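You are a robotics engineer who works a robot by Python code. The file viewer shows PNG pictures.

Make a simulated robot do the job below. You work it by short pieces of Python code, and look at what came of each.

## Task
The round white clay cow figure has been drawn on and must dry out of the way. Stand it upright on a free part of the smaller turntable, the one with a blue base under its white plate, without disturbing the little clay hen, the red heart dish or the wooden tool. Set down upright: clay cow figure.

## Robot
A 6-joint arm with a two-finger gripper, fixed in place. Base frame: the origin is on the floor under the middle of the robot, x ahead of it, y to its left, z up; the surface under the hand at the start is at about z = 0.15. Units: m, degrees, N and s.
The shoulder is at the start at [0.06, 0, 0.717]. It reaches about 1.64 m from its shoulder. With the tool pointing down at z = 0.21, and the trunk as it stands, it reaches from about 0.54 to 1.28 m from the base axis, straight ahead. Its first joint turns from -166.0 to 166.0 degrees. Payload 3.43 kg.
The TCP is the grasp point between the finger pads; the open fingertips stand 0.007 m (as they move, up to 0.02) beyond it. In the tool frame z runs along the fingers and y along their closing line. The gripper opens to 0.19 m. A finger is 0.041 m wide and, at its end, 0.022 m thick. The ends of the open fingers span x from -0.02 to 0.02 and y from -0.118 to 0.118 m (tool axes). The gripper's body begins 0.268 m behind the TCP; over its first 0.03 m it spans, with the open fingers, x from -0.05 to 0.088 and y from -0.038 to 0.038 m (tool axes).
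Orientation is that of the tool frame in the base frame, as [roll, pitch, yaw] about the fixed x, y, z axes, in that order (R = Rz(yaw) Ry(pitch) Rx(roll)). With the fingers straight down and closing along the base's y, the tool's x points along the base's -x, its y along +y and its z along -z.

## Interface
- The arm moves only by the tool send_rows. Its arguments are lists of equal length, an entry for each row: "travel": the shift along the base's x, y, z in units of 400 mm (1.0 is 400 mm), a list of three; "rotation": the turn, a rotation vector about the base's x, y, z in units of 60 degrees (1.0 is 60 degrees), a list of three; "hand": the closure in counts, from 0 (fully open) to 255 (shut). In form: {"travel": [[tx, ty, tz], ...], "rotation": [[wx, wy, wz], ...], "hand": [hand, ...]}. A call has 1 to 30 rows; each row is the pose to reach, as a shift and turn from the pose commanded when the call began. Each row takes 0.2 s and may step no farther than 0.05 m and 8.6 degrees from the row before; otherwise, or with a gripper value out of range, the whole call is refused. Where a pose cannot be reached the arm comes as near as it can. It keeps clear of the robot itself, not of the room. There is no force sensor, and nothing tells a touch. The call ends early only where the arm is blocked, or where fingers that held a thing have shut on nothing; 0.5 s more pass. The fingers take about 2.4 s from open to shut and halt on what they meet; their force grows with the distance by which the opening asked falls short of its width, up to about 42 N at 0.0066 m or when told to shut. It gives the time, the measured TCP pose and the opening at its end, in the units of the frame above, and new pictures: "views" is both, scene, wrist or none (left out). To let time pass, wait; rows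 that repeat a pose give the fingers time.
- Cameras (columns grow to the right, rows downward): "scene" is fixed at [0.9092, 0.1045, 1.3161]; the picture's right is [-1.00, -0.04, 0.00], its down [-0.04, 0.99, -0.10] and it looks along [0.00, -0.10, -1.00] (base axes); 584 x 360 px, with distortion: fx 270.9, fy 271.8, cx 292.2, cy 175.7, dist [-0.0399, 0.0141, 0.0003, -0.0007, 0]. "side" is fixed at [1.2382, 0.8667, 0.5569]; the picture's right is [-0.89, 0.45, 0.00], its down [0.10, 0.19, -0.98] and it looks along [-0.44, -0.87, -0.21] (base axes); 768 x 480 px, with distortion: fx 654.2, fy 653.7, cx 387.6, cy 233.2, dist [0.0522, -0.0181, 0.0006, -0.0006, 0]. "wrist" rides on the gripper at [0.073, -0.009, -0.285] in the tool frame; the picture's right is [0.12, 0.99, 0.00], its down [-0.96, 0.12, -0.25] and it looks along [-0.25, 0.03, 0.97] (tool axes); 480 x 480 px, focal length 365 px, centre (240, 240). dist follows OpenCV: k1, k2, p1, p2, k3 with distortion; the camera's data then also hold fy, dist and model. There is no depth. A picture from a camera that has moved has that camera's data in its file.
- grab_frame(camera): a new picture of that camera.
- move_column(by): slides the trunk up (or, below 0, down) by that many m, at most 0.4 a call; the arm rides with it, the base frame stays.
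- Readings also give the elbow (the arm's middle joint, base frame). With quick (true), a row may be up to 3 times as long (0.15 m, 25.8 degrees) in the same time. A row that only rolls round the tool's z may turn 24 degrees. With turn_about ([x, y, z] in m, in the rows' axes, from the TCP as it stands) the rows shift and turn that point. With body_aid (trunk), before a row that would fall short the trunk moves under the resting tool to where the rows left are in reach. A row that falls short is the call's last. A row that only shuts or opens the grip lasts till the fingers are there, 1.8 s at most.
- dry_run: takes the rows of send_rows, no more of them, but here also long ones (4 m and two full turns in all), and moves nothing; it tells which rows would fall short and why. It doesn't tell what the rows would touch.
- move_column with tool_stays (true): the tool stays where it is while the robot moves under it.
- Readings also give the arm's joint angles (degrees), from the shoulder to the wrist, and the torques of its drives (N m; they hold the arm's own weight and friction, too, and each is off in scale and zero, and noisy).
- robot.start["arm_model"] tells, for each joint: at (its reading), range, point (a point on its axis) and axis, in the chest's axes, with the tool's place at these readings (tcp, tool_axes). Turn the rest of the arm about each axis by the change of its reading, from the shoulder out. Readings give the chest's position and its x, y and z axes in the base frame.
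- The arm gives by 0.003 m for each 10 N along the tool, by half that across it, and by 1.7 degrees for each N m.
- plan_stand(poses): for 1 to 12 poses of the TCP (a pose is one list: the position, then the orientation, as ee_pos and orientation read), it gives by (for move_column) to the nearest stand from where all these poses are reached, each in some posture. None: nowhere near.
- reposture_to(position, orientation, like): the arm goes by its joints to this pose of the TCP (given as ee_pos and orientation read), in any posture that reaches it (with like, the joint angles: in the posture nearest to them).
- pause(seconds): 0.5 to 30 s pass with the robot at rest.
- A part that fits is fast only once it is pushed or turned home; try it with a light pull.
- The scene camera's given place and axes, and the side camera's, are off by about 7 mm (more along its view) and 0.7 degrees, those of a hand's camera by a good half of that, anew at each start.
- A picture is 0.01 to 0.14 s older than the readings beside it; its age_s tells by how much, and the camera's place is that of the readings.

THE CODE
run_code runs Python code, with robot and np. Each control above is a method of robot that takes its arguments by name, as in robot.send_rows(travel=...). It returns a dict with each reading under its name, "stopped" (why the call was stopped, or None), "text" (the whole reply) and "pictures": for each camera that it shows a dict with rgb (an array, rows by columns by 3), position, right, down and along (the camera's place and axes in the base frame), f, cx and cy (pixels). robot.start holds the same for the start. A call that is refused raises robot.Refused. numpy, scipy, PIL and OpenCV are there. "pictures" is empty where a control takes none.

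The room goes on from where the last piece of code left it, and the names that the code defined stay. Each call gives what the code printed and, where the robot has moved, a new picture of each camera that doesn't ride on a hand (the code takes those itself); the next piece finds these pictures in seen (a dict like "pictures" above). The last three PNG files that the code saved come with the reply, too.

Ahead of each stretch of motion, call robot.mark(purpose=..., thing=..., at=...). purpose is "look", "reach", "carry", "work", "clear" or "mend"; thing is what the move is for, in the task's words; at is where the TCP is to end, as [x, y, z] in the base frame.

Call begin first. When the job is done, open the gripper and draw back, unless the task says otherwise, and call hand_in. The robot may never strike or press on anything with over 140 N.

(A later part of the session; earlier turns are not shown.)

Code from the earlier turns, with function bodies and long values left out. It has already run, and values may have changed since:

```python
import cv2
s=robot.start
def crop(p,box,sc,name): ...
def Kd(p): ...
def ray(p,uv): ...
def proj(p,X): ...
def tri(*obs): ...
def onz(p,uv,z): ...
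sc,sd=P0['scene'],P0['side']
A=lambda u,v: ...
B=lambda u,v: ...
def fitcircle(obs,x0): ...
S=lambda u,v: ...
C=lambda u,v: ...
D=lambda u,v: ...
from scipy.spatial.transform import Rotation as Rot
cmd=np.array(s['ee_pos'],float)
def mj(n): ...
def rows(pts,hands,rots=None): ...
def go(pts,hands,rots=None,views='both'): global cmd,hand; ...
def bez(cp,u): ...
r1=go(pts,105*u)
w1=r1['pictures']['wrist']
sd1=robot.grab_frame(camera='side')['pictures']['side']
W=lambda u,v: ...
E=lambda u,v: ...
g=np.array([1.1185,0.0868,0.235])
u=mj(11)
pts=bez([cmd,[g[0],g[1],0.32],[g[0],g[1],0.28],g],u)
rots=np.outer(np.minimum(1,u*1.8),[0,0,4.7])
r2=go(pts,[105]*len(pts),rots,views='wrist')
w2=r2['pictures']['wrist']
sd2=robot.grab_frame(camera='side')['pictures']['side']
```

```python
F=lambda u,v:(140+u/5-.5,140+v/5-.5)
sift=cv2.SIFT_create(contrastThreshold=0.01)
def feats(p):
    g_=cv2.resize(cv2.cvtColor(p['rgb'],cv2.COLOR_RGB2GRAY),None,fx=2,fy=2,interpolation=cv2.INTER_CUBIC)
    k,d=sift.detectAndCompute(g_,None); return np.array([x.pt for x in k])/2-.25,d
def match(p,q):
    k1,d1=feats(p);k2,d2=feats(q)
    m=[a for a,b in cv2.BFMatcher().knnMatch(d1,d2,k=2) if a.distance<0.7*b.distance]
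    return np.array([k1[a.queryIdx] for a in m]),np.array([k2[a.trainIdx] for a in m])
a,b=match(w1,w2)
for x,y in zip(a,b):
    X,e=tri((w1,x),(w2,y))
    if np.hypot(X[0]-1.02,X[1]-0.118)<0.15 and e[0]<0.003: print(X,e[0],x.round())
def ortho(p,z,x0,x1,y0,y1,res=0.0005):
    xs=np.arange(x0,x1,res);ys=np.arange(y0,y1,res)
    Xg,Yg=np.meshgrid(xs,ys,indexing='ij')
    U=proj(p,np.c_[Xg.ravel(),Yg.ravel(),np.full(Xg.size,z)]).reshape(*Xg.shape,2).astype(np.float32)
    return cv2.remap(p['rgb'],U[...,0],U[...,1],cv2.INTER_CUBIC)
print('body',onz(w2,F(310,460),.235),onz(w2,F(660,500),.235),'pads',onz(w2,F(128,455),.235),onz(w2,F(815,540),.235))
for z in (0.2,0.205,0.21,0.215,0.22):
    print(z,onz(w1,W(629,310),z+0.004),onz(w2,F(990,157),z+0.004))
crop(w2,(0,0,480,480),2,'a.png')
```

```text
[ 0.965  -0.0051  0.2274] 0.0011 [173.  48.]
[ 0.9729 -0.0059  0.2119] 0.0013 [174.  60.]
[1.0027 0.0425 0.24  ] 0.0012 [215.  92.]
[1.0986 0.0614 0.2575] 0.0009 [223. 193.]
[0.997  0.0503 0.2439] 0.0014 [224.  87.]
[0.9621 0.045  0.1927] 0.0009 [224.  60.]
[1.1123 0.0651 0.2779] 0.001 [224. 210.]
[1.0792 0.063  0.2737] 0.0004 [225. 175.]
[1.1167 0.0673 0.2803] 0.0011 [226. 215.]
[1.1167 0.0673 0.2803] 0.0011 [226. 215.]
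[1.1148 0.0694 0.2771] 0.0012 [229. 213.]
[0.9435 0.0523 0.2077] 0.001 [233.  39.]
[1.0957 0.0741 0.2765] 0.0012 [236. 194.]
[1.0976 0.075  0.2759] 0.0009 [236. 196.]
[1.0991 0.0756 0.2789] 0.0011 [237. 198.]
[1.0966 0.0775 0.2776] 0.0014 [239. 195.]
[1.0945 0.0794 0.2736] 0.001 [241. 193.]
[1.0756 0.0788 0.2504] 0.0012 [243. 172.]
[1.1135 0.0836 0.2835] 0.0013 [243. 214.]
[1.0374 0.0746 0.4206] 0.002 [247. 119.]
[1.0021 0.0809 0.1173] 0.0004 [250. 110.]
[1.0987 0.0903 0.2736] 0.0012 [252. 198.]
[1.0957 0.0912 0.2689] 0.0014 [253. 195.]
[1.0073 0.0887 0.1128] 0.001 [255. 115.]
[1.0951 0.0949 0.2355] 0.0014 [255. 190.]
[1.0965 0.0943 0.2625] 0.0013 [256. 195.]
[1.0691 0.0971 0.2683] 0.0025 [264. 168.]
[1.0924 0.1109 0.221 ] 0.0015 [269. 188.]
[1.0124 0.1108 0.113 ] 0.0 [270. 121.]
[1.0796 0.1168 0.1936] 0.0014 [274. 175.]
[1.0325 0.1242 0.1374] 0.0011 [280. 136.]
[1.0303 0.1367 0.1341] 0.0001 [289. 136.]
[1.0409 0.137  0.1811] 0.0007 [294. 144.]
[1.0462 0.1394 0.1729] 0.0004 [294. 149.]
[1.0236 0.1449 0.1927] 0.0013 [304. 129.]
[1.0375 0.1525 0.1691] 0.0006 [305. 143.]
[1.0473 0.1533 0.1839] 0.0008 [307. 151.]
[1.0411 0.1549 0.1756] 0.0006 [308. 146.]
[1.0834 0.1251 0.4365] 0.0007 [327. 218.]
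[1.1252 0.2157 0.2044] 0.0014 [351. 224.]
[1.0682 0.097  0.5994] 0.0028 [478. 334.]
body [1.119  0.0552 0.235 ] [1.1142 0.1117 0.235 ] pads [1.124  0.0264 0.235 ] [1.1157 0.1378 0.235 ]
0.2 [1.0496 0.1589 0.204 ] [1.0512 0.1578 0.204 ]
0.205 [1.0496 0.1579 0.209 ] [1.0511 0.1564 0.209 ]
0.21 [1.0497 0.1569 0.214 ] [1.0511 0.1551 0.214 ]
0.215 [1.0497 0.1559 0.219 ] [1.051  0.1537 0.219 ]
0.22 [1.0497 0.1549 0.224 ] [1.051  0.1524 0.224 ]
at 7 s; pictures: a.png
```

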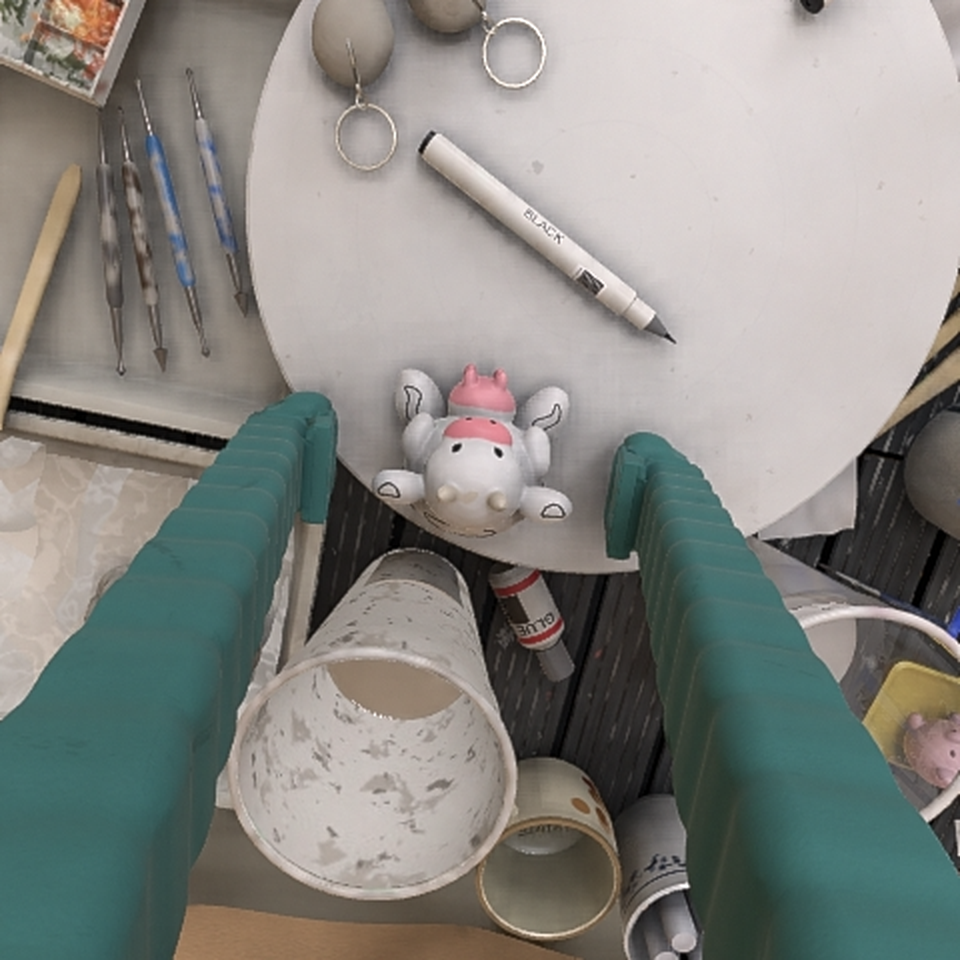

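```python
pa=[(390,180),(492,110),(767,205),(629,310),(516,190),(614,48)]
pb=[(365.5,136),(514,52),(882,184),(675,343),(537,167),None]
for z in (0.2,0.205,0.21,0.215,0.22):
    a_=np.array([onz(w1,W(*x),z) for x,y in zip(pa,pb) if y]);b_=np.array([onz(w2,W(*y),z) for x,y in zip(pa,pb) if y])
    print(z,np.linalg.norm(a_-a_.mean(0))/np.linalg.norm(b_-b_.mean(0)))
def circ(Pt):
    Pt=np.array(Pt)[:,:2];M=np.c_[2*Pt,np.ones(len(Pt))];c=np.linalg.lstsq(M,(Pt**2).sum(1),rcond=None)[0];return c[:2].round(4),round(np.sqrt(c[2]+c[:2]@c[:2]),4)
for z in (0.2,0.205,0.21,0.215):
    print(z,circ([onz(w1,W(*x),z) for x in [(306,225),(838,210),(570,493),(400,0),(760,0)]]),circ([onz(w2,W(*x),z) for x in [(246,200),(610,573),(303,0),(930,0),(958,300)]]))
```

```text
0.2 0.9847026222327072
0.205 0.9888854924644673
0.21 0.9930931224379071
0.215 0.9970759353736803
0.22 1.0015686784137299
0.2 (array([1.0131, 0.1209]), np.float64(0.1493)) (array([1.0151, 0.1197]), np.float64(0.1504))
0.205 (array([1.0137, 0.1204]), np.float64(0.1475)) (array([1.0156, 0.1189]), np.float64(0.1481))
0.21 (array([1.0141, 0.1198]), np.float64(0.1458)) (array([1.0161, 0.1182]), np.float64(0.1457))
0.215 (array([1.0145, 0.1193]), np.float64(0.1441)) (array([1.0166, 0.1175]), np.float64(0.1434))
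at 7 s; pictures: none, as the robot has not moved
```

```python
g2=np.array([1.1182,0.088,0.2345])
hs=[125,145,160,170,177,182,182,182]
pts=[cmd+(g2-cmd)*min(1,(i+1)/2) for i in range(len(hs))]
robot.mark(purpose='reach',thing='clay cow figure',at=g2.tolist())
r3=go(pts,hs,views='wrist')
w3=r3['pictures']['wrist']
sd3=robot.grab_frame(camera='side')['pictures']['side']
crop(w3,(140,140,340,340),5,'a.png')
crop(sd3,(130,300,240,410),9,'b.png')
```

```text
time: 10.6
ee_pos: [1.1166, 0.0876, 0.2335]
orientation: [-179.7, 0.0, -175.3]
gripper_width: 0.0587
joint angles: [-4.8, 64.9, 0.0, 69.4, -0.3, 45.6, 0.4]
joint torques: [7.87, -91.36, -0.61, -21.47, 0.1, -1.1, 1.5]
elbow: [0.7181, 0.0572, 0.9729]
joints allow a turn about the tool's z of: [170.0, -170.0]
trunk travel left (down, up): [-0.092, 0.148]
chest position: [0.0007, -0.0009, 0.7183]
chest axes: [[1.0, 0.0, -0.0002], [0.0, 1.0, -0.0001], [0.0002, 0.0001, 1.0]]
at 11 s; pictures: scene, side, a.png, b.png
```

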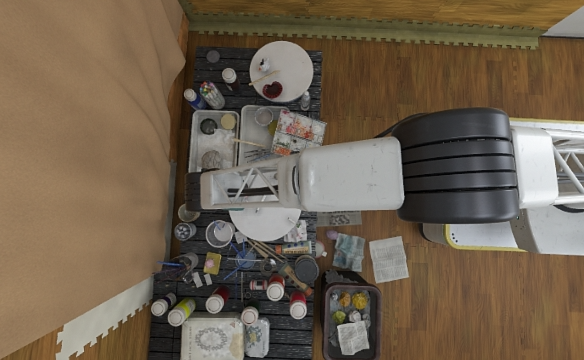

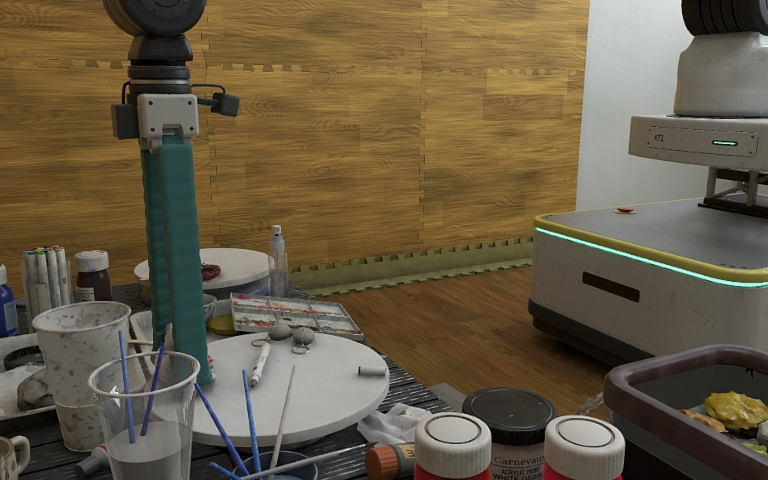

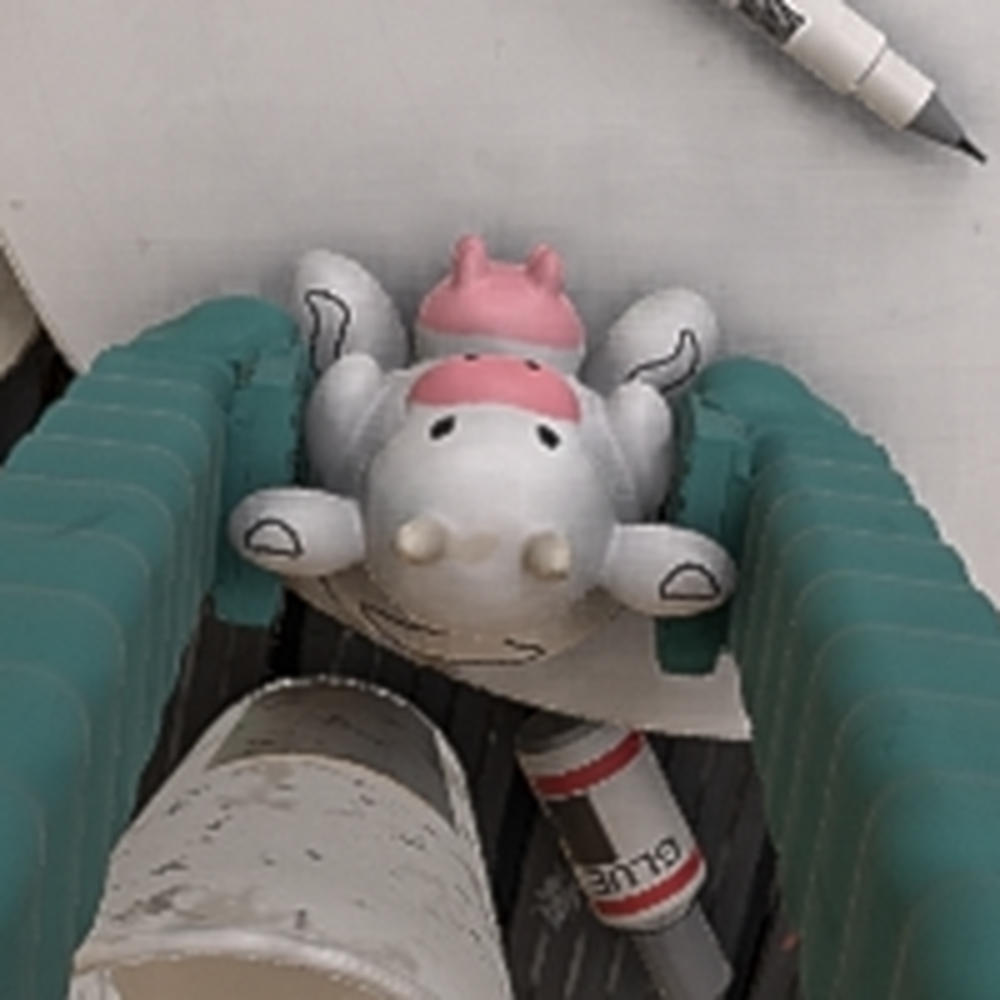

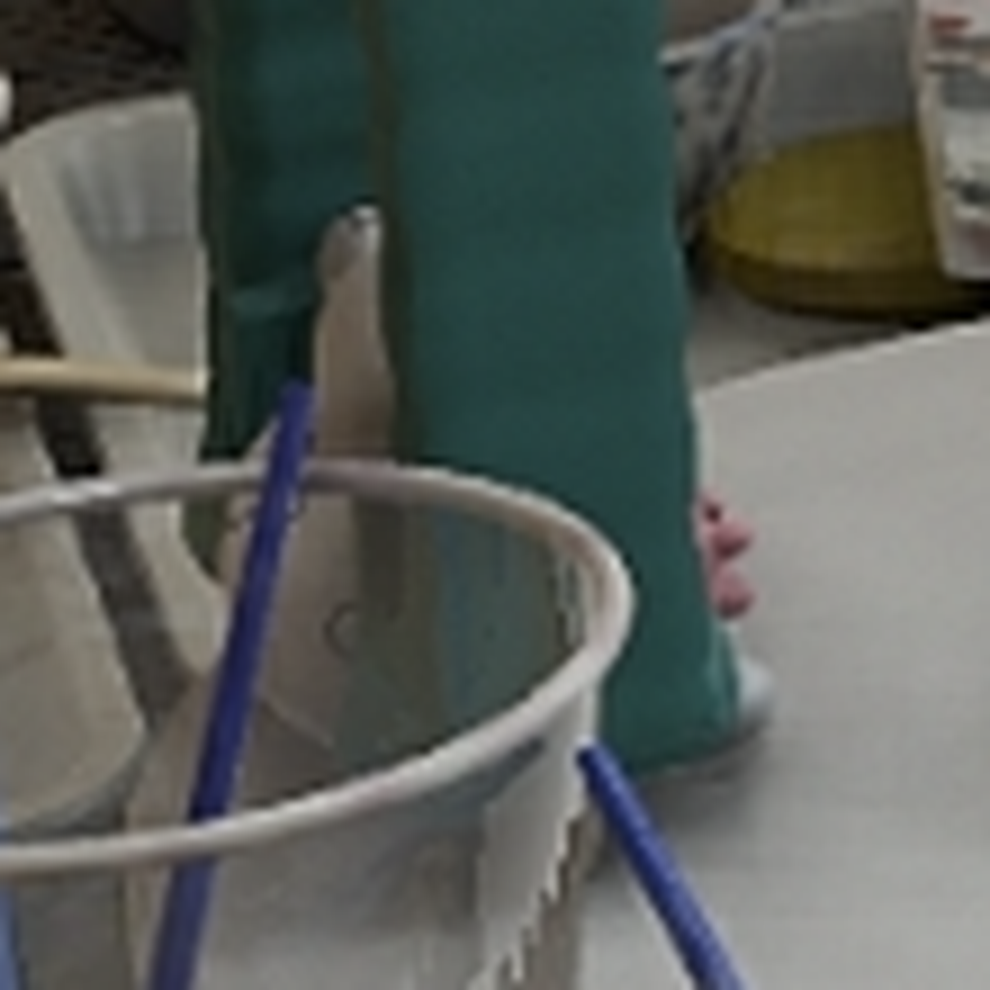

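```python
hov=np.array([0.928,-0.481,0.28])
cp=[cmd,cmd+[0,0,0.10],cmd+[-0.005,0,0.19],[1.02,-0.2,0.38],[hov[0],hov[1],0.40],[hov[0],hov[1],0.35],hov]
dense=bez(cp,np.linspace(0,1,600))
L=np.r_[0,np.cumsum(np.linalg.norm(np.diff(dense,axis=0),axis=1))]
u=mj(28)
pts=np.c_[[np.interp(u*L[-1],L,dense[:,i]) for i in range(3)]].T
print(pts.round(3))
d=robot.dry_run(**rows(pts,[182]*len(pts)));print(d['text'])
assert 'every row is in reach' in d['text']
robot.mark(purpose='carry',thing='clay cow figure',at=[0.928,-0.481,0.238])
r4=go(pts,[182]*len(pts),views='wrist')
w4=r4['pictures']['wrist']
sd4=robot.grab_frame(camera='side')['pictures']['side']
crop(w4,(0,0,480,480),2,'a.png')
crop(sd4,(120,170,300,320),6,'b.png')
```

```text
[[ 1.118  0.088  0.237]
 [ 1.118  0.088  0.245]
 [ 1.118  0.088  0.258]
 [ 1.117  0.086  0.275]
 [ 1.115  0.082  0.296]
 [ 1.111  0.071  0.318]
 [ 1.105  0.052  0.337]
 [ 1.096  0.027  0.353]
 [ 1.086 -0.003  0.364]
 [ 1.075 -0.035  0.372]
 [ 1.063 -0.07   0.377]
 [ 1.051 -0.106  0.381]
 [ 1.039 -0.143  0.383]
 [ 1.027 -0.18   0.384]
 [ 1.014 -0.218  0.384]
 [ 1.002 -0.255  0.383]
 [ 0.99  -0.291  0.381]
 [ 0.979 -0.326  0.377]
 [ 0.968 -0.359  0.373]
 [ 0.958 -0.39   0.367]
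 [ 0.948 -0.419  0.36 ]
 [ 0.94  -0.443  0.35 ]
 [ 0.934 -0.463  0.337]
 [ 0.93  -0.475  0.32 ]
 [ 0.928 -0.48   0.303]
 [ 0.928 -0.481  0.291]
 [ 0.928 -0.481  0.283]
 [ 0.928 -0.481  0.28 ]]
every row is in reach
time: 16.5
ee_pos: [0.9278, -0.4834, 0.2812]
orientation: [180.0, -0.2, -175.3]
gripper_width: 0.0587
joint angles: [29.0, 57.8, 0.0, 81.7, -0.2, 40.6, -33.6]
joint torques: [5.46, -88.36, -0.02, -21.76, -0.03, -1.08, 0.92]
elbow: [0.6046, -0.3047, 1.0549]
joints allow a turn about the tool's z of: [200.0, -140.0]
trunk travel left (down, up): [-0.092, 0.148]
chest position: [0.0006, -0.0012, 0.7183]
chest axes: [[1.0, 0.0, -0.0002], [0.0, 1.0, 0.0003], [0.0002, -0.0003, 1.0]]
at 17 s; pictures: scene, side, a.png, b.png
```

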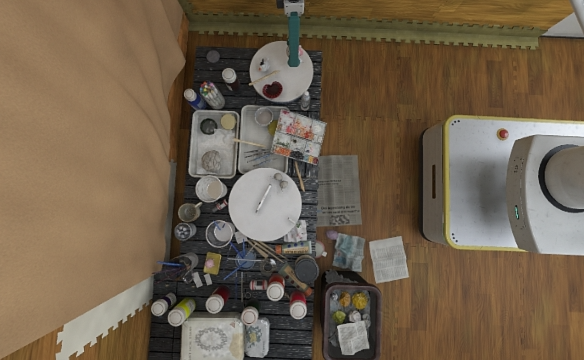

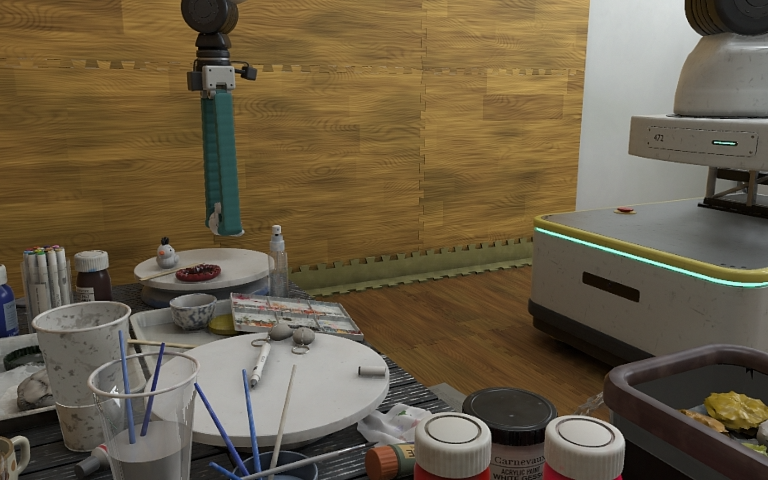

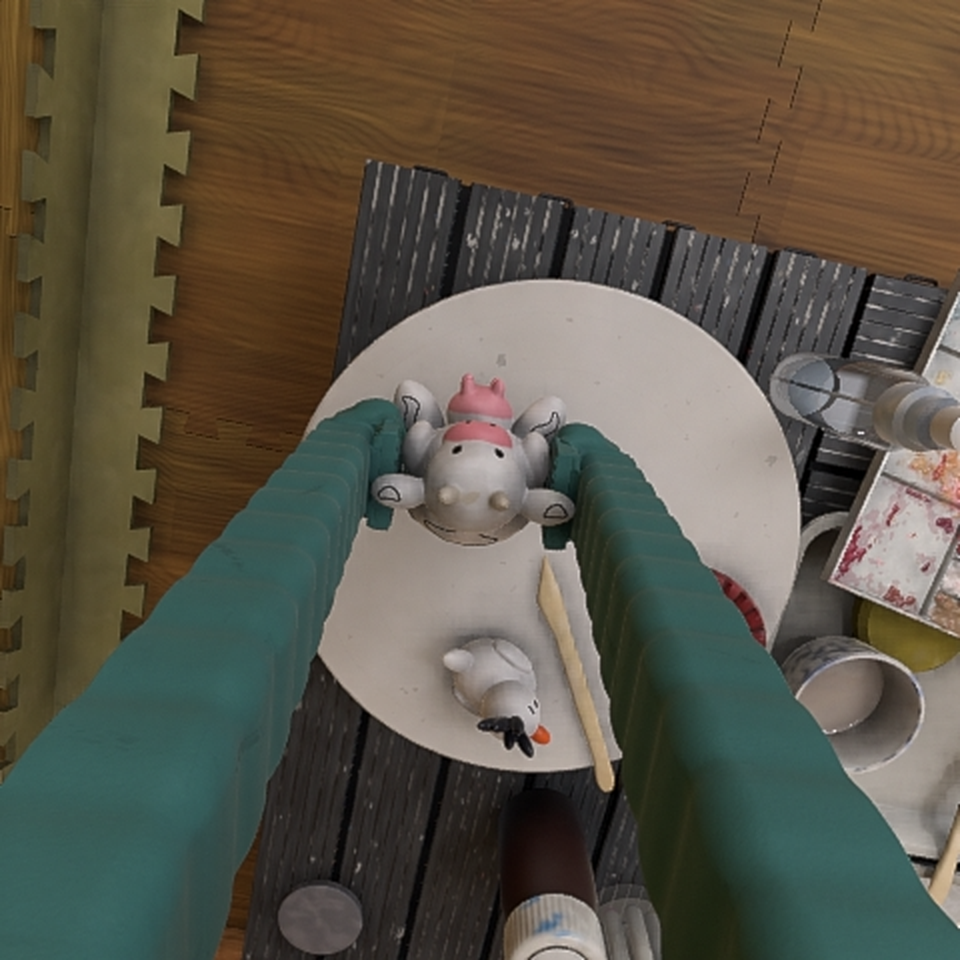

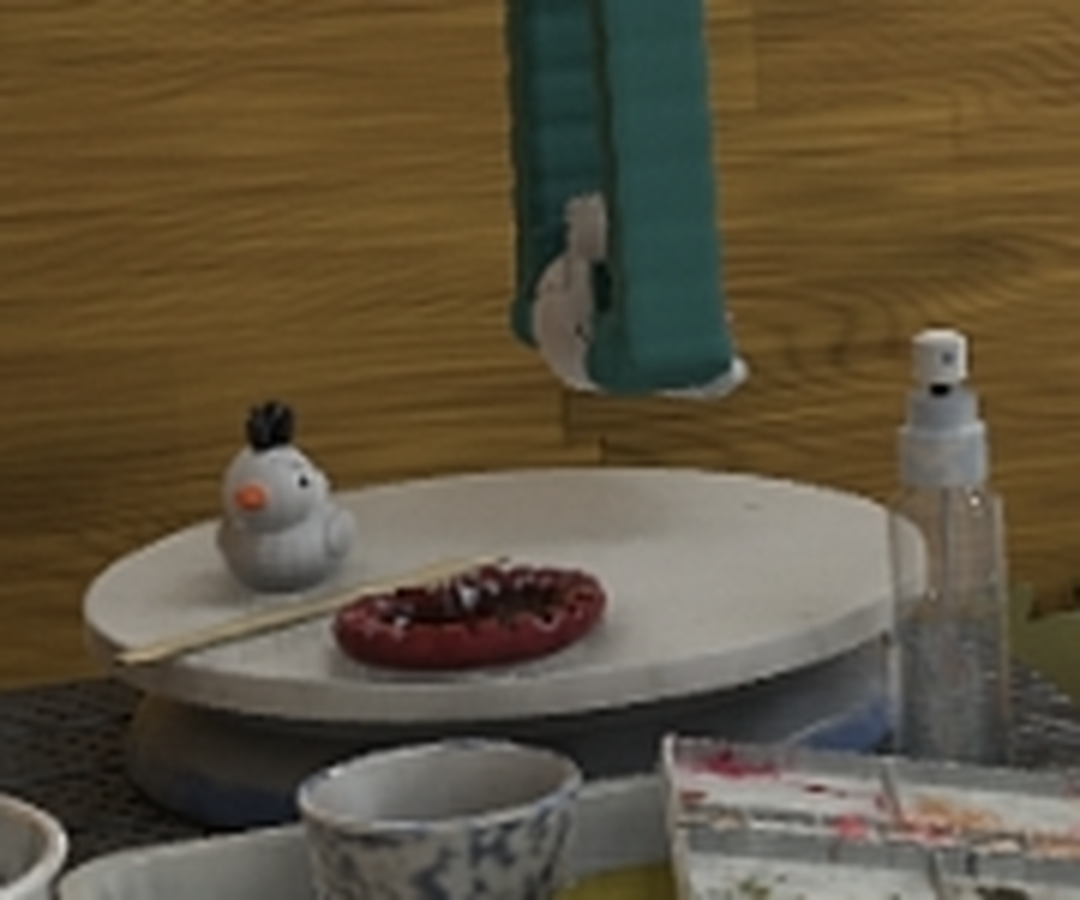

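```python
G=lambda u,v:(120+u/6-.5,170+v/6-.5)
edge=[(550,279),(801,520),(530,772),(320,660),(330,388),(700,328),(780,630),(400,735)]
for z in (0.205,0.21,0.215,0.22,0.225):
    print(z,circ([onz(w4,W(*x),z) for x in edge]),'tool',onz(w4,W(546,557),z+.002),onz(w4,W(607,791),z+.002),'speck',onz(w4,W(502,360),z),'hen',onz(w4,W(490,675),z+.015))
for n,a,b in [('tool',W(546,557),G(505,559)),('tool2',W(607,791),G(118,659)),('beak',W(547,738),G(245,498)),('speck',W(502,360),G(752,506)),('foot',W(556,398),G(745,372))]:
    print(n,tri((w4,a),(sd4,b)))
T=np.array(r4['ee_pos'])
R=Rot.from_euler('z',4.7,degrees=True)
for nm,rr,sdx,f in [('now',r4,sd4,lambda U:(U-[120,170]+.5)*6),('grasp',r3,sd3,lambda U:(U-[130,300]+.5)*9)]:
    print(nm,f(proj(sdx,np.array(rr['ee_pos'])+R.apply([[0.018,0.03,0.02],[0.01,0.04,-0.019],[0,0,-0.0235]]))).round())
for z in (0.205,0.21,0.215,0.22,0.225):
    c,r=circ([onz(w4,W(*x),z) for x in edge]);th=np.linspace(0,6.283,360)
    U=(proj(sd4,np.c_[c[0]+r*np.cos(th),c[1]+r*np.sin(th),np.full(360,z)])-[120,170]+.5)*6
    print(z,U.min(0).round(),U.max(0).round(),((proj(sd4,[T[0],T[1],z])-[120,170]+.5)*6).round())
crop(w4,(140,140,340,340),5,'a.png')
crop(sd4,(185,195,265,275),12,'b.png')
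```

```text
0.205 (array([ 0.9759, -0.4388]), np.float64(0.1353)) tool [ 0.9797 -0.4362  0.207 ] [ 1.1104 -0.371   0.207 ] speck [ 0.885  -0.4796  0.205 ] hen [ 1.0451 -0.4526  0.22  ]
0.21 (array([ 0.9743, -0.4397]), np.float64(0.1334)) tool [ 0.978 -0.437  0.212] [ 1.1069 -0.3728  0.212 ] speck [ 0.8846 -0.4798  0.21  ] hen [ 1.0424 -0.4533  0.225 ]
0.215 (array([ 0.9726, -0.4404]), np.float64(0.1316)) tool [ 0.9763 -0.4379  0.217 ] [ 1.1033 -0.3745  0.217 ] speck [ 0.8842 -0.48    0.215 ] hen [ 1.0397 -0.4539  0.23  ]
0.22 (array([ 0.971 , -0.4412]), np.float64(0.1297)) tool [ 0.9746 -0.4387  0.222 ] [ 1.0998 -0.3762  0.222 ] speck [ 0.8838 -0.4802  0.22  ] hen [ 1.037  -0.4545  0.235 ]
0.225 (array([ 0.9694, -0.442 ]), np.float64(0.1278)) tool [ 0.9729 -0.4395  0.227 ] [ 1.0963 -0.378   0.227 ] speck [ 0.8834 -0.4805  0.225 ] hen [ 1.0343 -0.4551  0.24  ]
tool (array([ 0.9834, -0.4397,  0.2187]), [0.0075, 0.0075])
tool2 (array([ 1.1128, -0.3745,  0.2162]), [0.0074, 0.0074])
beak (array([ 1.0659, -0.4231,  0.2507]), [0.0083, 0.0083])
speck (array([ 0.8901, -0.4818,  0.2187]), [0.0063, 0.0063])
foot (array([ 0.8962, -0.4596,  0.2722]), [0.0061, 0.0061])
now [[627. 306.]
 [665. 421.]
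 [657. 409.]]
grasp [[432. 538.]
 [534. 835.]
 [531. 736.]]
0.205 [120. 504.] [961. 719.] [[664. 555.]]
0.21 [130. 491.] [959. 700.] [[664. 541.]]
0.215 [140. 479.] [957. 682.] [[663. 527.]]
0.22 [150. 466.] [955. 663.] [[662. 513.]]
0.225 [160. 453.] [953. 644.] [[662. 500.]]
at 17 s; pictures: a.png, b.png
```

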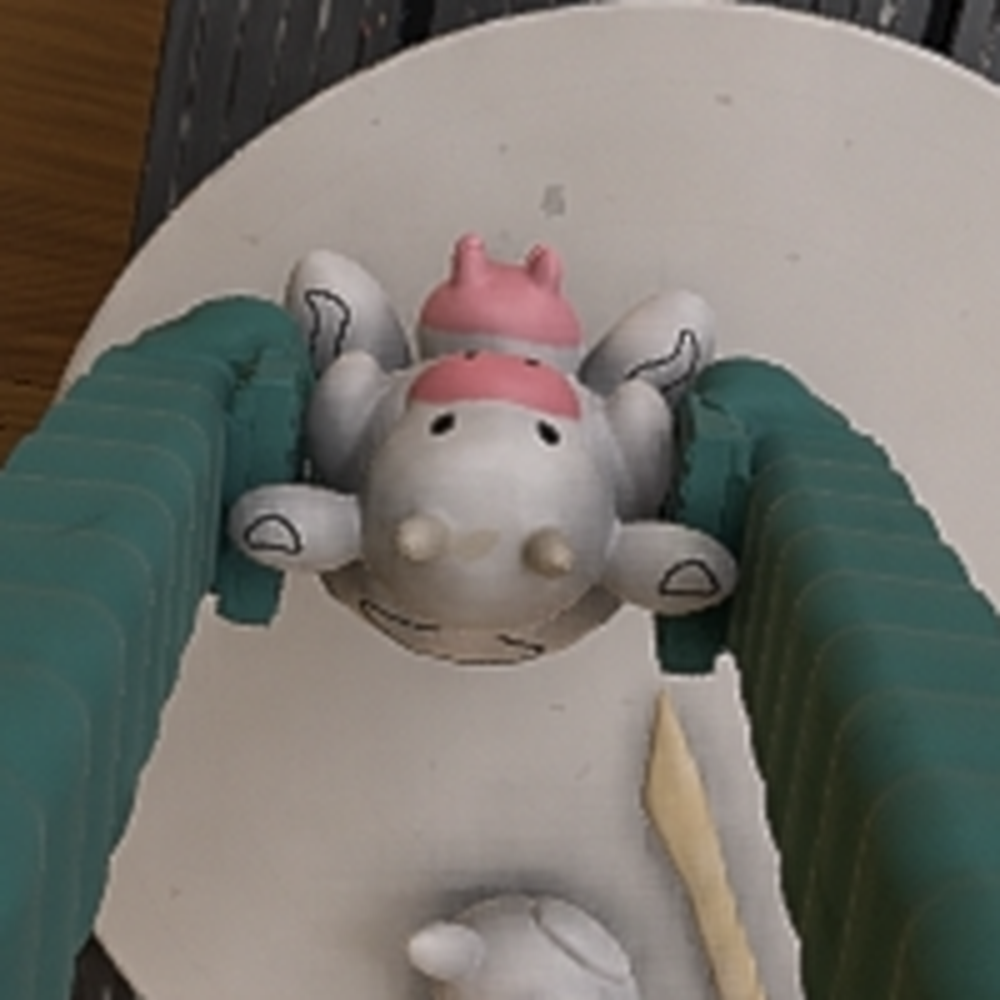

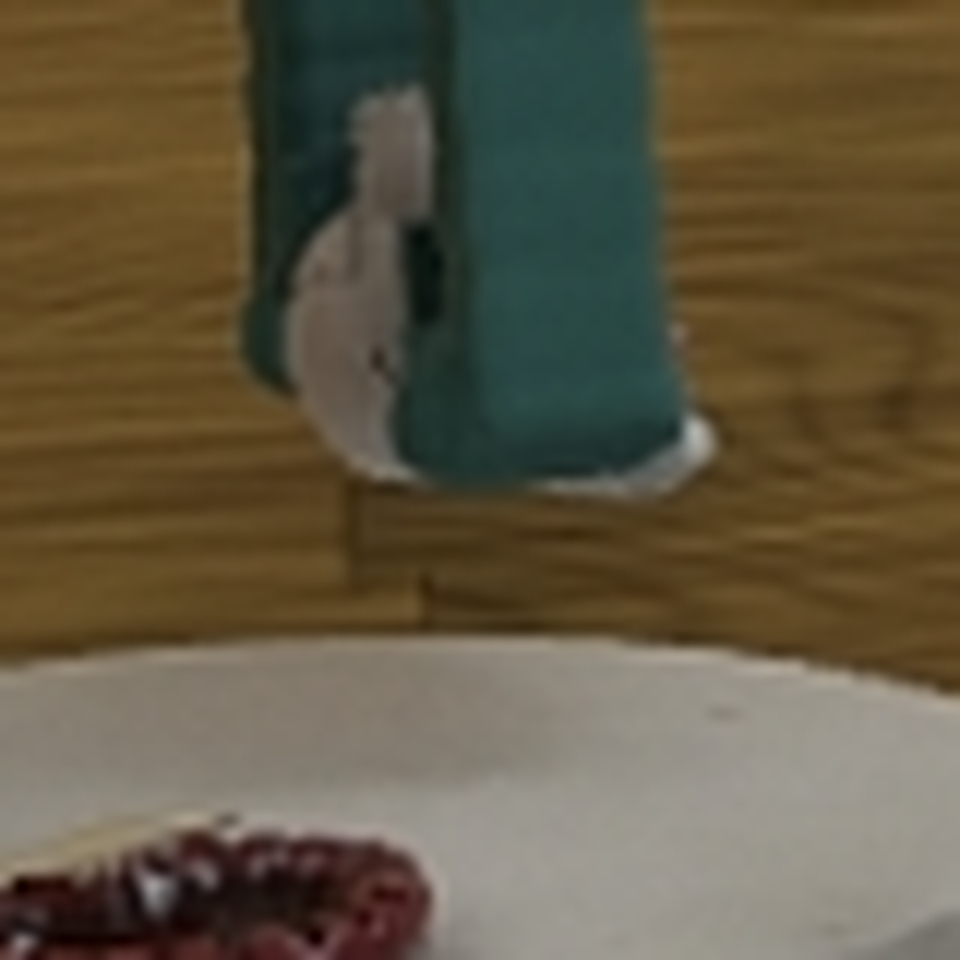

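```python
pl=np.array([0.927,-0.476,0.2352])
u=1-(1-mj(11))**1.3
pts=bez([cmd,[pl[0],pl[1],0.26],pl],u)
ax=R.apply([0,1,0])
rots=np.outer(np.minimum(1,u*1.3),ax*3.0)
robot.mark(purpose='carry',thing='clay cow figure',at=pl.tolist())
r5=go(pts,[182]*len(pts),rots,views='wrist')
w5=r5['pictures']['wrist']
sd5=robot.grab_frame(camera='side')['pictures']['side']
crop(w5,(140,140,340,340),5,'a.png')
crop(sd5,(185,195,265,275),12,'b.png')
crop(w5,(0,0,480,480),2,'c.png')
```

```text
time: 18.9
ee_pos: [0.9255, -0.4779, 0.239]
orientation: [-180.0, -3.1, -175.3]
gripper_width: 0.0587
joint angles: [28.2, 61.3, 0.0, 79.1, -2.3, 42.2, -31.1]
joint torques: [7.42, -92.81, -1.19, -20.21, -0.07, -0.72, 0.84]
elbow: [0.6241, -0.3069, 1.0131]
joints allow a turn about the tool's z of: [200.0, -140.0]
trunk travel left (down, up): [-0.092, 0.148]
chest position: [0.0007, -0.0012, 0.7183]
chest axes: [[1.0, 0.0, -0.0002], [0.0, 1.0, 0.0002], [0.0002, -0.0002, 1.0]]
at 19 s; pictures: scene, side, a.png, b.png, c.png
```

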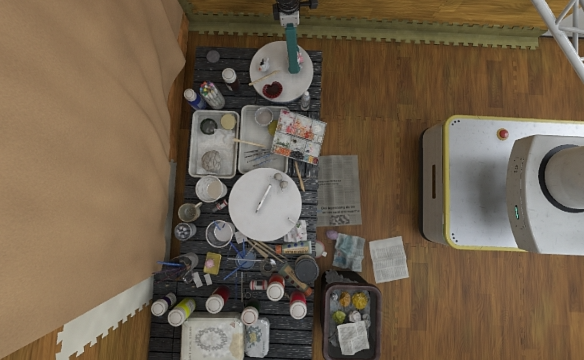

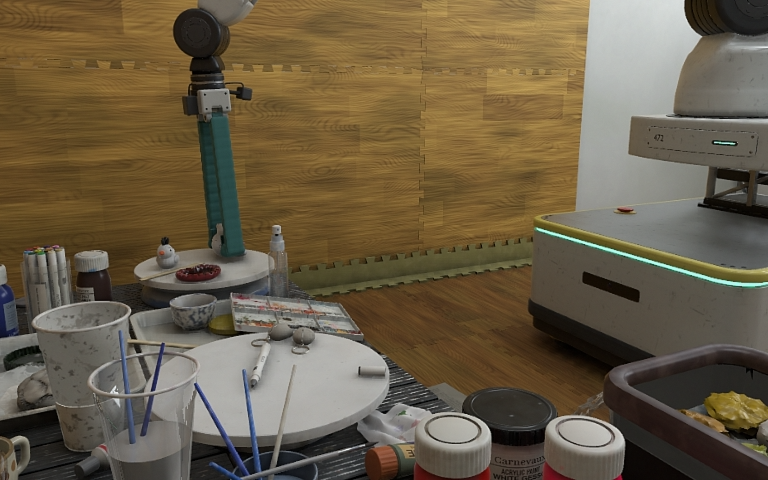

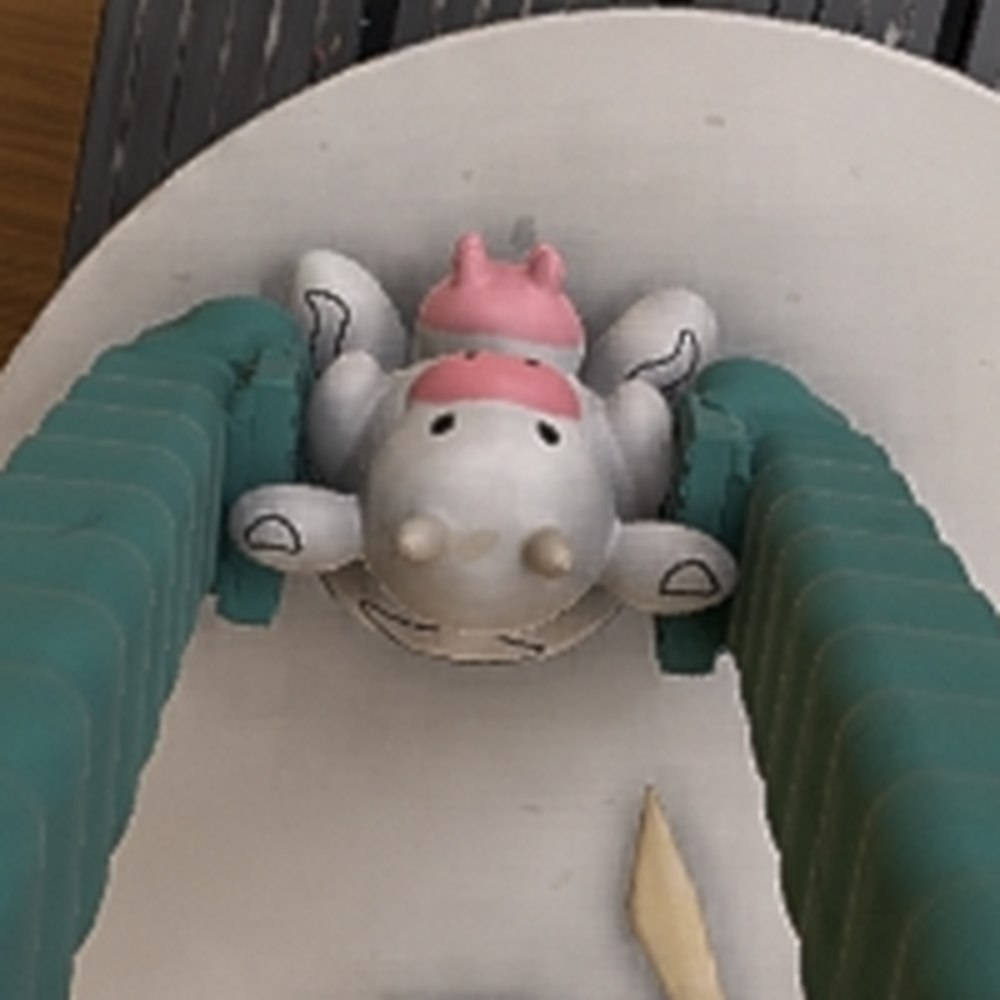

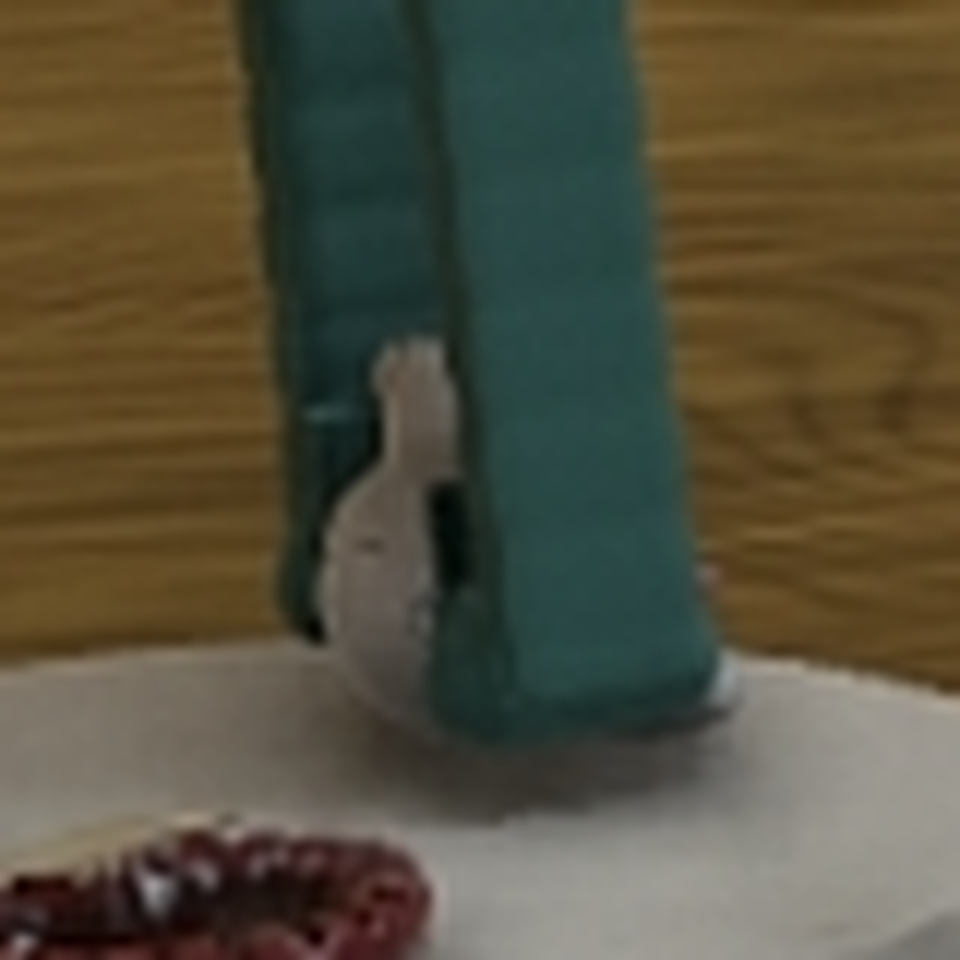

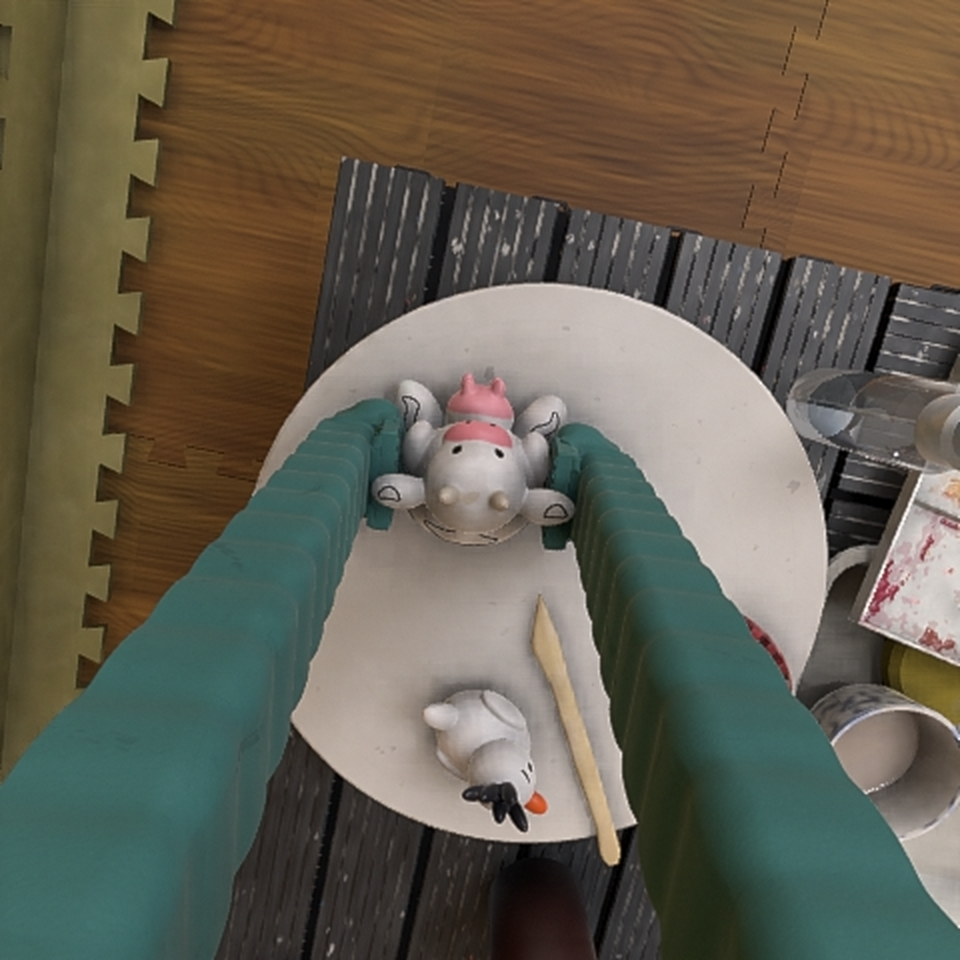

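```python
g5=robot.grab_frame(camera='wrist'); w5b=g5['pictures']['wrist']
print({k:v for k,v in g5.items() if k!='pictures'})
print(w5['position'],w5b['position'],w4['position'])
# plate homography wrist->side, then plumb points under the TCP
wp=[W(539,596),W(611,865),W(489,373),W(794,486)]
edge5=[(540,283),(827,560),(540,843),(294,725),(300,402),(720,342),(796,688),(400,812),(256,490)]
for z in (0.205,0.21,0.215,0.22):
    c,r=circ([onz(w5,W(*x),z) for x in edge5]);th=np.linspace(0,6.283,360)
    U=(proj(sd5,np.c_[c[0]+r*np.cos(th),c[1]+r*np.sin(th),np.full(360,z)])-[120,170]+.5)*6
    print(z,c,r,circ([onz(w4,W(*x),z) for x in edge]),U.min(0).round(),U.max(0).round())
# forward kinematics from joints
am=s['arm_model']
def fk(r):
    dq=np.radians(np.array(r['joint angles'])-am['at']);p=np.array(am['tcp'])
    for i in range(6,-1,-1):
        a=np.array(am['axis'][i]);o=np.array(am['point'][i])
        p=o+Rot.from_rotvec(a*dq[i]).apply(p-o)
    return (p+r['chest position']).round(4)
for r in (r1,r2,r3,r4,r5): print(fk(r),r['ee_pos'],r['joint torques'])
sd5b=robot.grab_frame(camera='side')['pictures']['side']
crop(sd5b,(120,170,300,320),6,'b.png')
crop(seen['scene'],(245,30,325,110),12,'a.png')
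```

```text
{'stopped': None, 'text': 'taken', 'taken': ''}
[ 0.8701 -0.4907  0.5262] [ 0.8701 -0.4907  0.5262] [ 0.8571 -0.4957  0.566 ]
0.205 [ 0.9758 -0.4405] 0.1348 (array([ 0.9759, -0.4388]), np.float64(0.1353)) [121. 504.] [959. 717.]
0.21 [ 0.9742 -0.4412] 0.1328 (array([ 0.9743, -0.4397]), np.float64(0.1334)) [132. 491.] [956. 698.]
0.215 [ 0.9725 -0.442 ] 0.1307 (array([ 0.9726, -0.4404]), np.float64(0.1316)) [143. 478.] [954. 679.]
0.22 [ 0.9709 -0.4428] 0.1286 (array([ 0.971 , -0.4412]), np.float64(0.1297)) [154. 466.] [951. 660.]
[1.1236 0.0802 0.3455] [1.1244, 0.0807, 0.3443] [6.13, -90.87, -1.26, -21.32, -0.11, -0.98, 1.17]
[1.1199 0.0869 0.2375] [1.1181, 0.0868, 0.2358] [7.77, -93.26, 0.23, -20.51, -0.07, -1.0, 1.3]
[1.1187 0.0863 0.2368] [1.1166, 0.0876, 0.2335] [7.87, -91.36, -0.61, -21.47, 0.1, -1.1, 1.5]
[ 0.9281 -0.4832  0.2814] [0.9278, -0.4834, 0.2812] [5.46, -88.36, -0.02, -21.76, -0.03, -1.08, 0.92]
[ 0.9262 -0.4781  0.2375] [0.9255, -0.4779, 0.239] [7.42, -92.81, -1.19, -20.21, -0.07, -0.72, 0.84]
at 19 s; pictures: b.png, a.png
```

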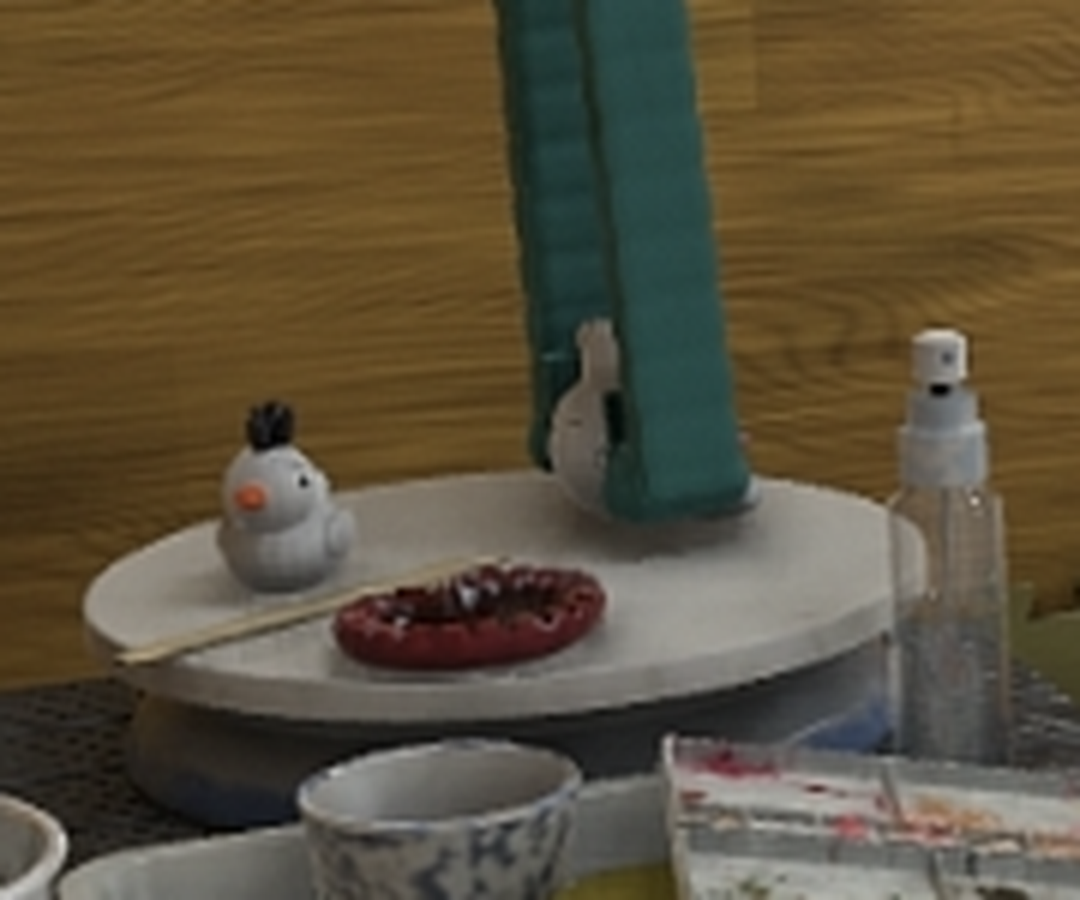

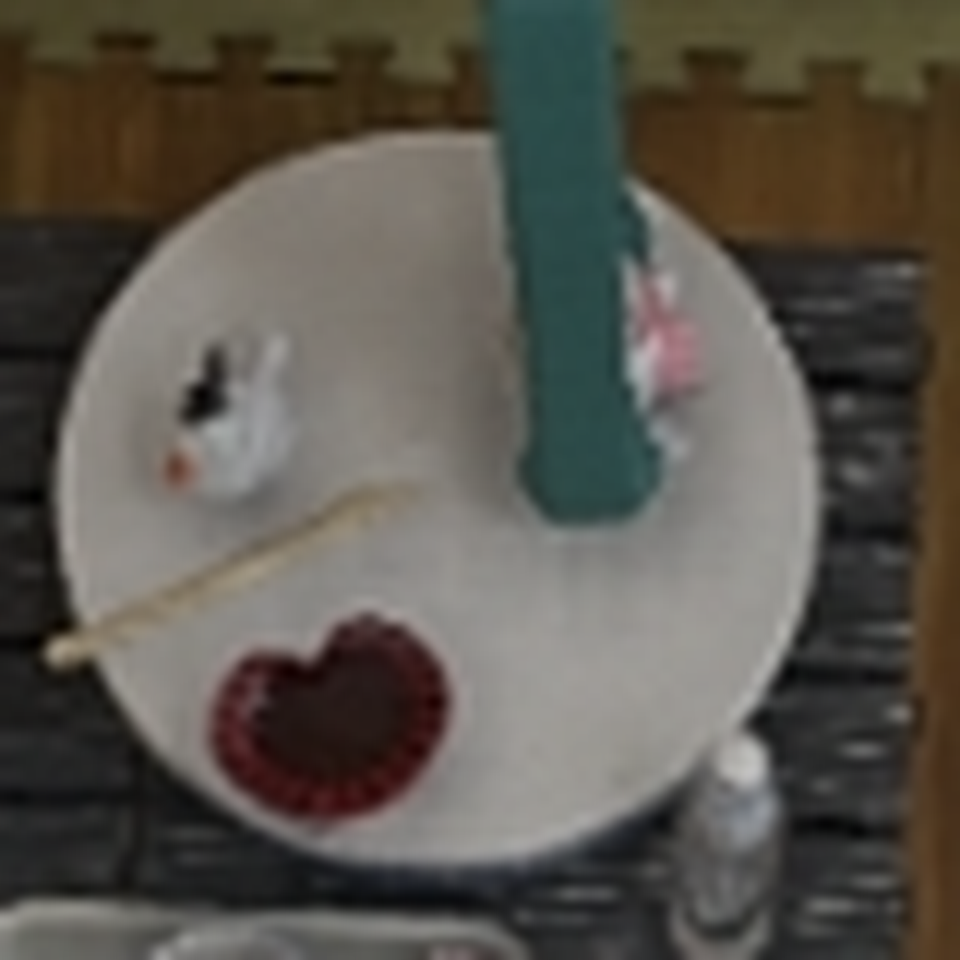

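```python
H=lambda u,v:(185+u/12-.5,195+v/12-.5)
def shifted(p,off):
    q=dict(p);q['cx']=p['cx']+off[0];q['cy']=p['cy']+off[1];return q
for z in (0.203,0.207,0.211):
    o=[np.array(b)-proj(sd,onz(w2,a,z+h))[0] for a,b,h in [(W(365.5,136),B(603,528),.001),(W(514,52),B(765,560),.001),(W(675,343),B(568,708),.005)]]
    q=shifted(sd,np.mean(o,0))
    print('large',z,np.round(o,1).tolist(),[(round(tri((w2,a),(q,b))[0][2]-z,4),tri((w2,a),(q,b))[1]) for a,b in [(F(695,272),D(783,755)),(F(552,226),D(750,580))]])
    o=[np.array(b)-proj(sd,onz(w5,a,z+h))[0] for a,b,h in [(F(523,232),H(725,712),0),(F(650,787),H(230,817),.002),(W(611,865),G(118,659),.002)]]
    q=shifted(sd,np.mean(o[:2],0))
    print('small',z,np.round(o,1).tolist(),[(round(tri((w5,a),(q,b))[0][2]-z,4),tri((w5,a),(q,b))[1]) for a,b in [(F(693,296),H(738,682)),(F(546,246),H(717,575))]])
```

```text
large 0.203 [[-6.5, -6.8], [-6.6, -6.4], [-5.3, -7.6]] [(np.float64(0.0081), [0.0001, 0.0001]), (np.float64(0.0202), [0.0005, 0.0005])]
small 0.203 [[-5.6, -6.9], [-6.0, -7.5], [-4.5, -8.0]] [(np.float64(0.0123), [0.0004, 0.0004]), (np.float64(0.0253), [0.0003, 0.0003])]
large 0.207 [[-6.2, -4.4], [-5.7, -3.8], [-5.0, -4.1]] [(np.float64(0.0076), [0.0002, 0.0002]), (np.float64(0.0199), [0.0009, 0.0009])]
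small 0.207 [[-5.6, -5.1], [-6.5, -5.4], [-6.0, -5.5]] [(np.float64(0.0124), [0.0001, 0.0001]), (np.float64(0.0255), [0.0, 0.0])]
large 0.211 [[-5.7, -1.9], [-4.8, -1.2], [-4.7, -0.6]] [(np.float64(0.0071), [0.0006, 0.0006]), (np.float64(0.0196), [0.0013, 0.0013])]
small 0.211 [[-5.5, -3.2], [-7.0, -3.3], [-7.5, -3.0]] [(np.float64(0.0124), [0.0002, 0.0002]), (np.float64(0.0257), [0.0002, 0.0002])]
at 19 s; pictures: none, as the robot has not moved
```

```python
pl2=cmd+[0,0,-0.0052]
robot.mark(purpose='carry',thing='clay cow figure',at=pl2.round(4).tolist())
r6=go([cmd+(pl2-cmd)*t for t in (0.45,0.8,1.0)],[182]*3,views='wrist')
w6=r6['pictures']['wrist']
sd6=robot.grab_frame(camera='side')['pictures']['side']
print(fk(r6))
crop(w6,(140,140,340,340),5,'a.png')
crop(sd6,(185,195,265,275),12,'b.png')
```

```text
time: 20.2
ee_pos: [0.9243, -0.4758, 0.2319]
orientation: [179.8, -3.1, -175.3]
gripper_width: 0.0587
joint angles: [28.2, 61.6, 0.0, 78.8, -2.3, 42.4, -31.2]
joint torques: [7.57, -85.81, 0.39, -19.15, 0.14, -0.97, 1.35]
elbow: [0.6276, -0.3044, 1.0125]
joints allow a turn about the tool's z of: [200.0, -140.0]
trunk travel left (down, up): [-0.092, 0.148]
chest position: [0.0006, -0.0011, 0.7184]
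chest axes: [[1.0, -0.0001, -0.0001], [0.0001, 1.0, 0.0001], [0.0001, -0.0001, 1.0]]
[ 0.9262 -0.4781  0.2343]
at 20 s; pictures: scene, side, a.png, b.png
```

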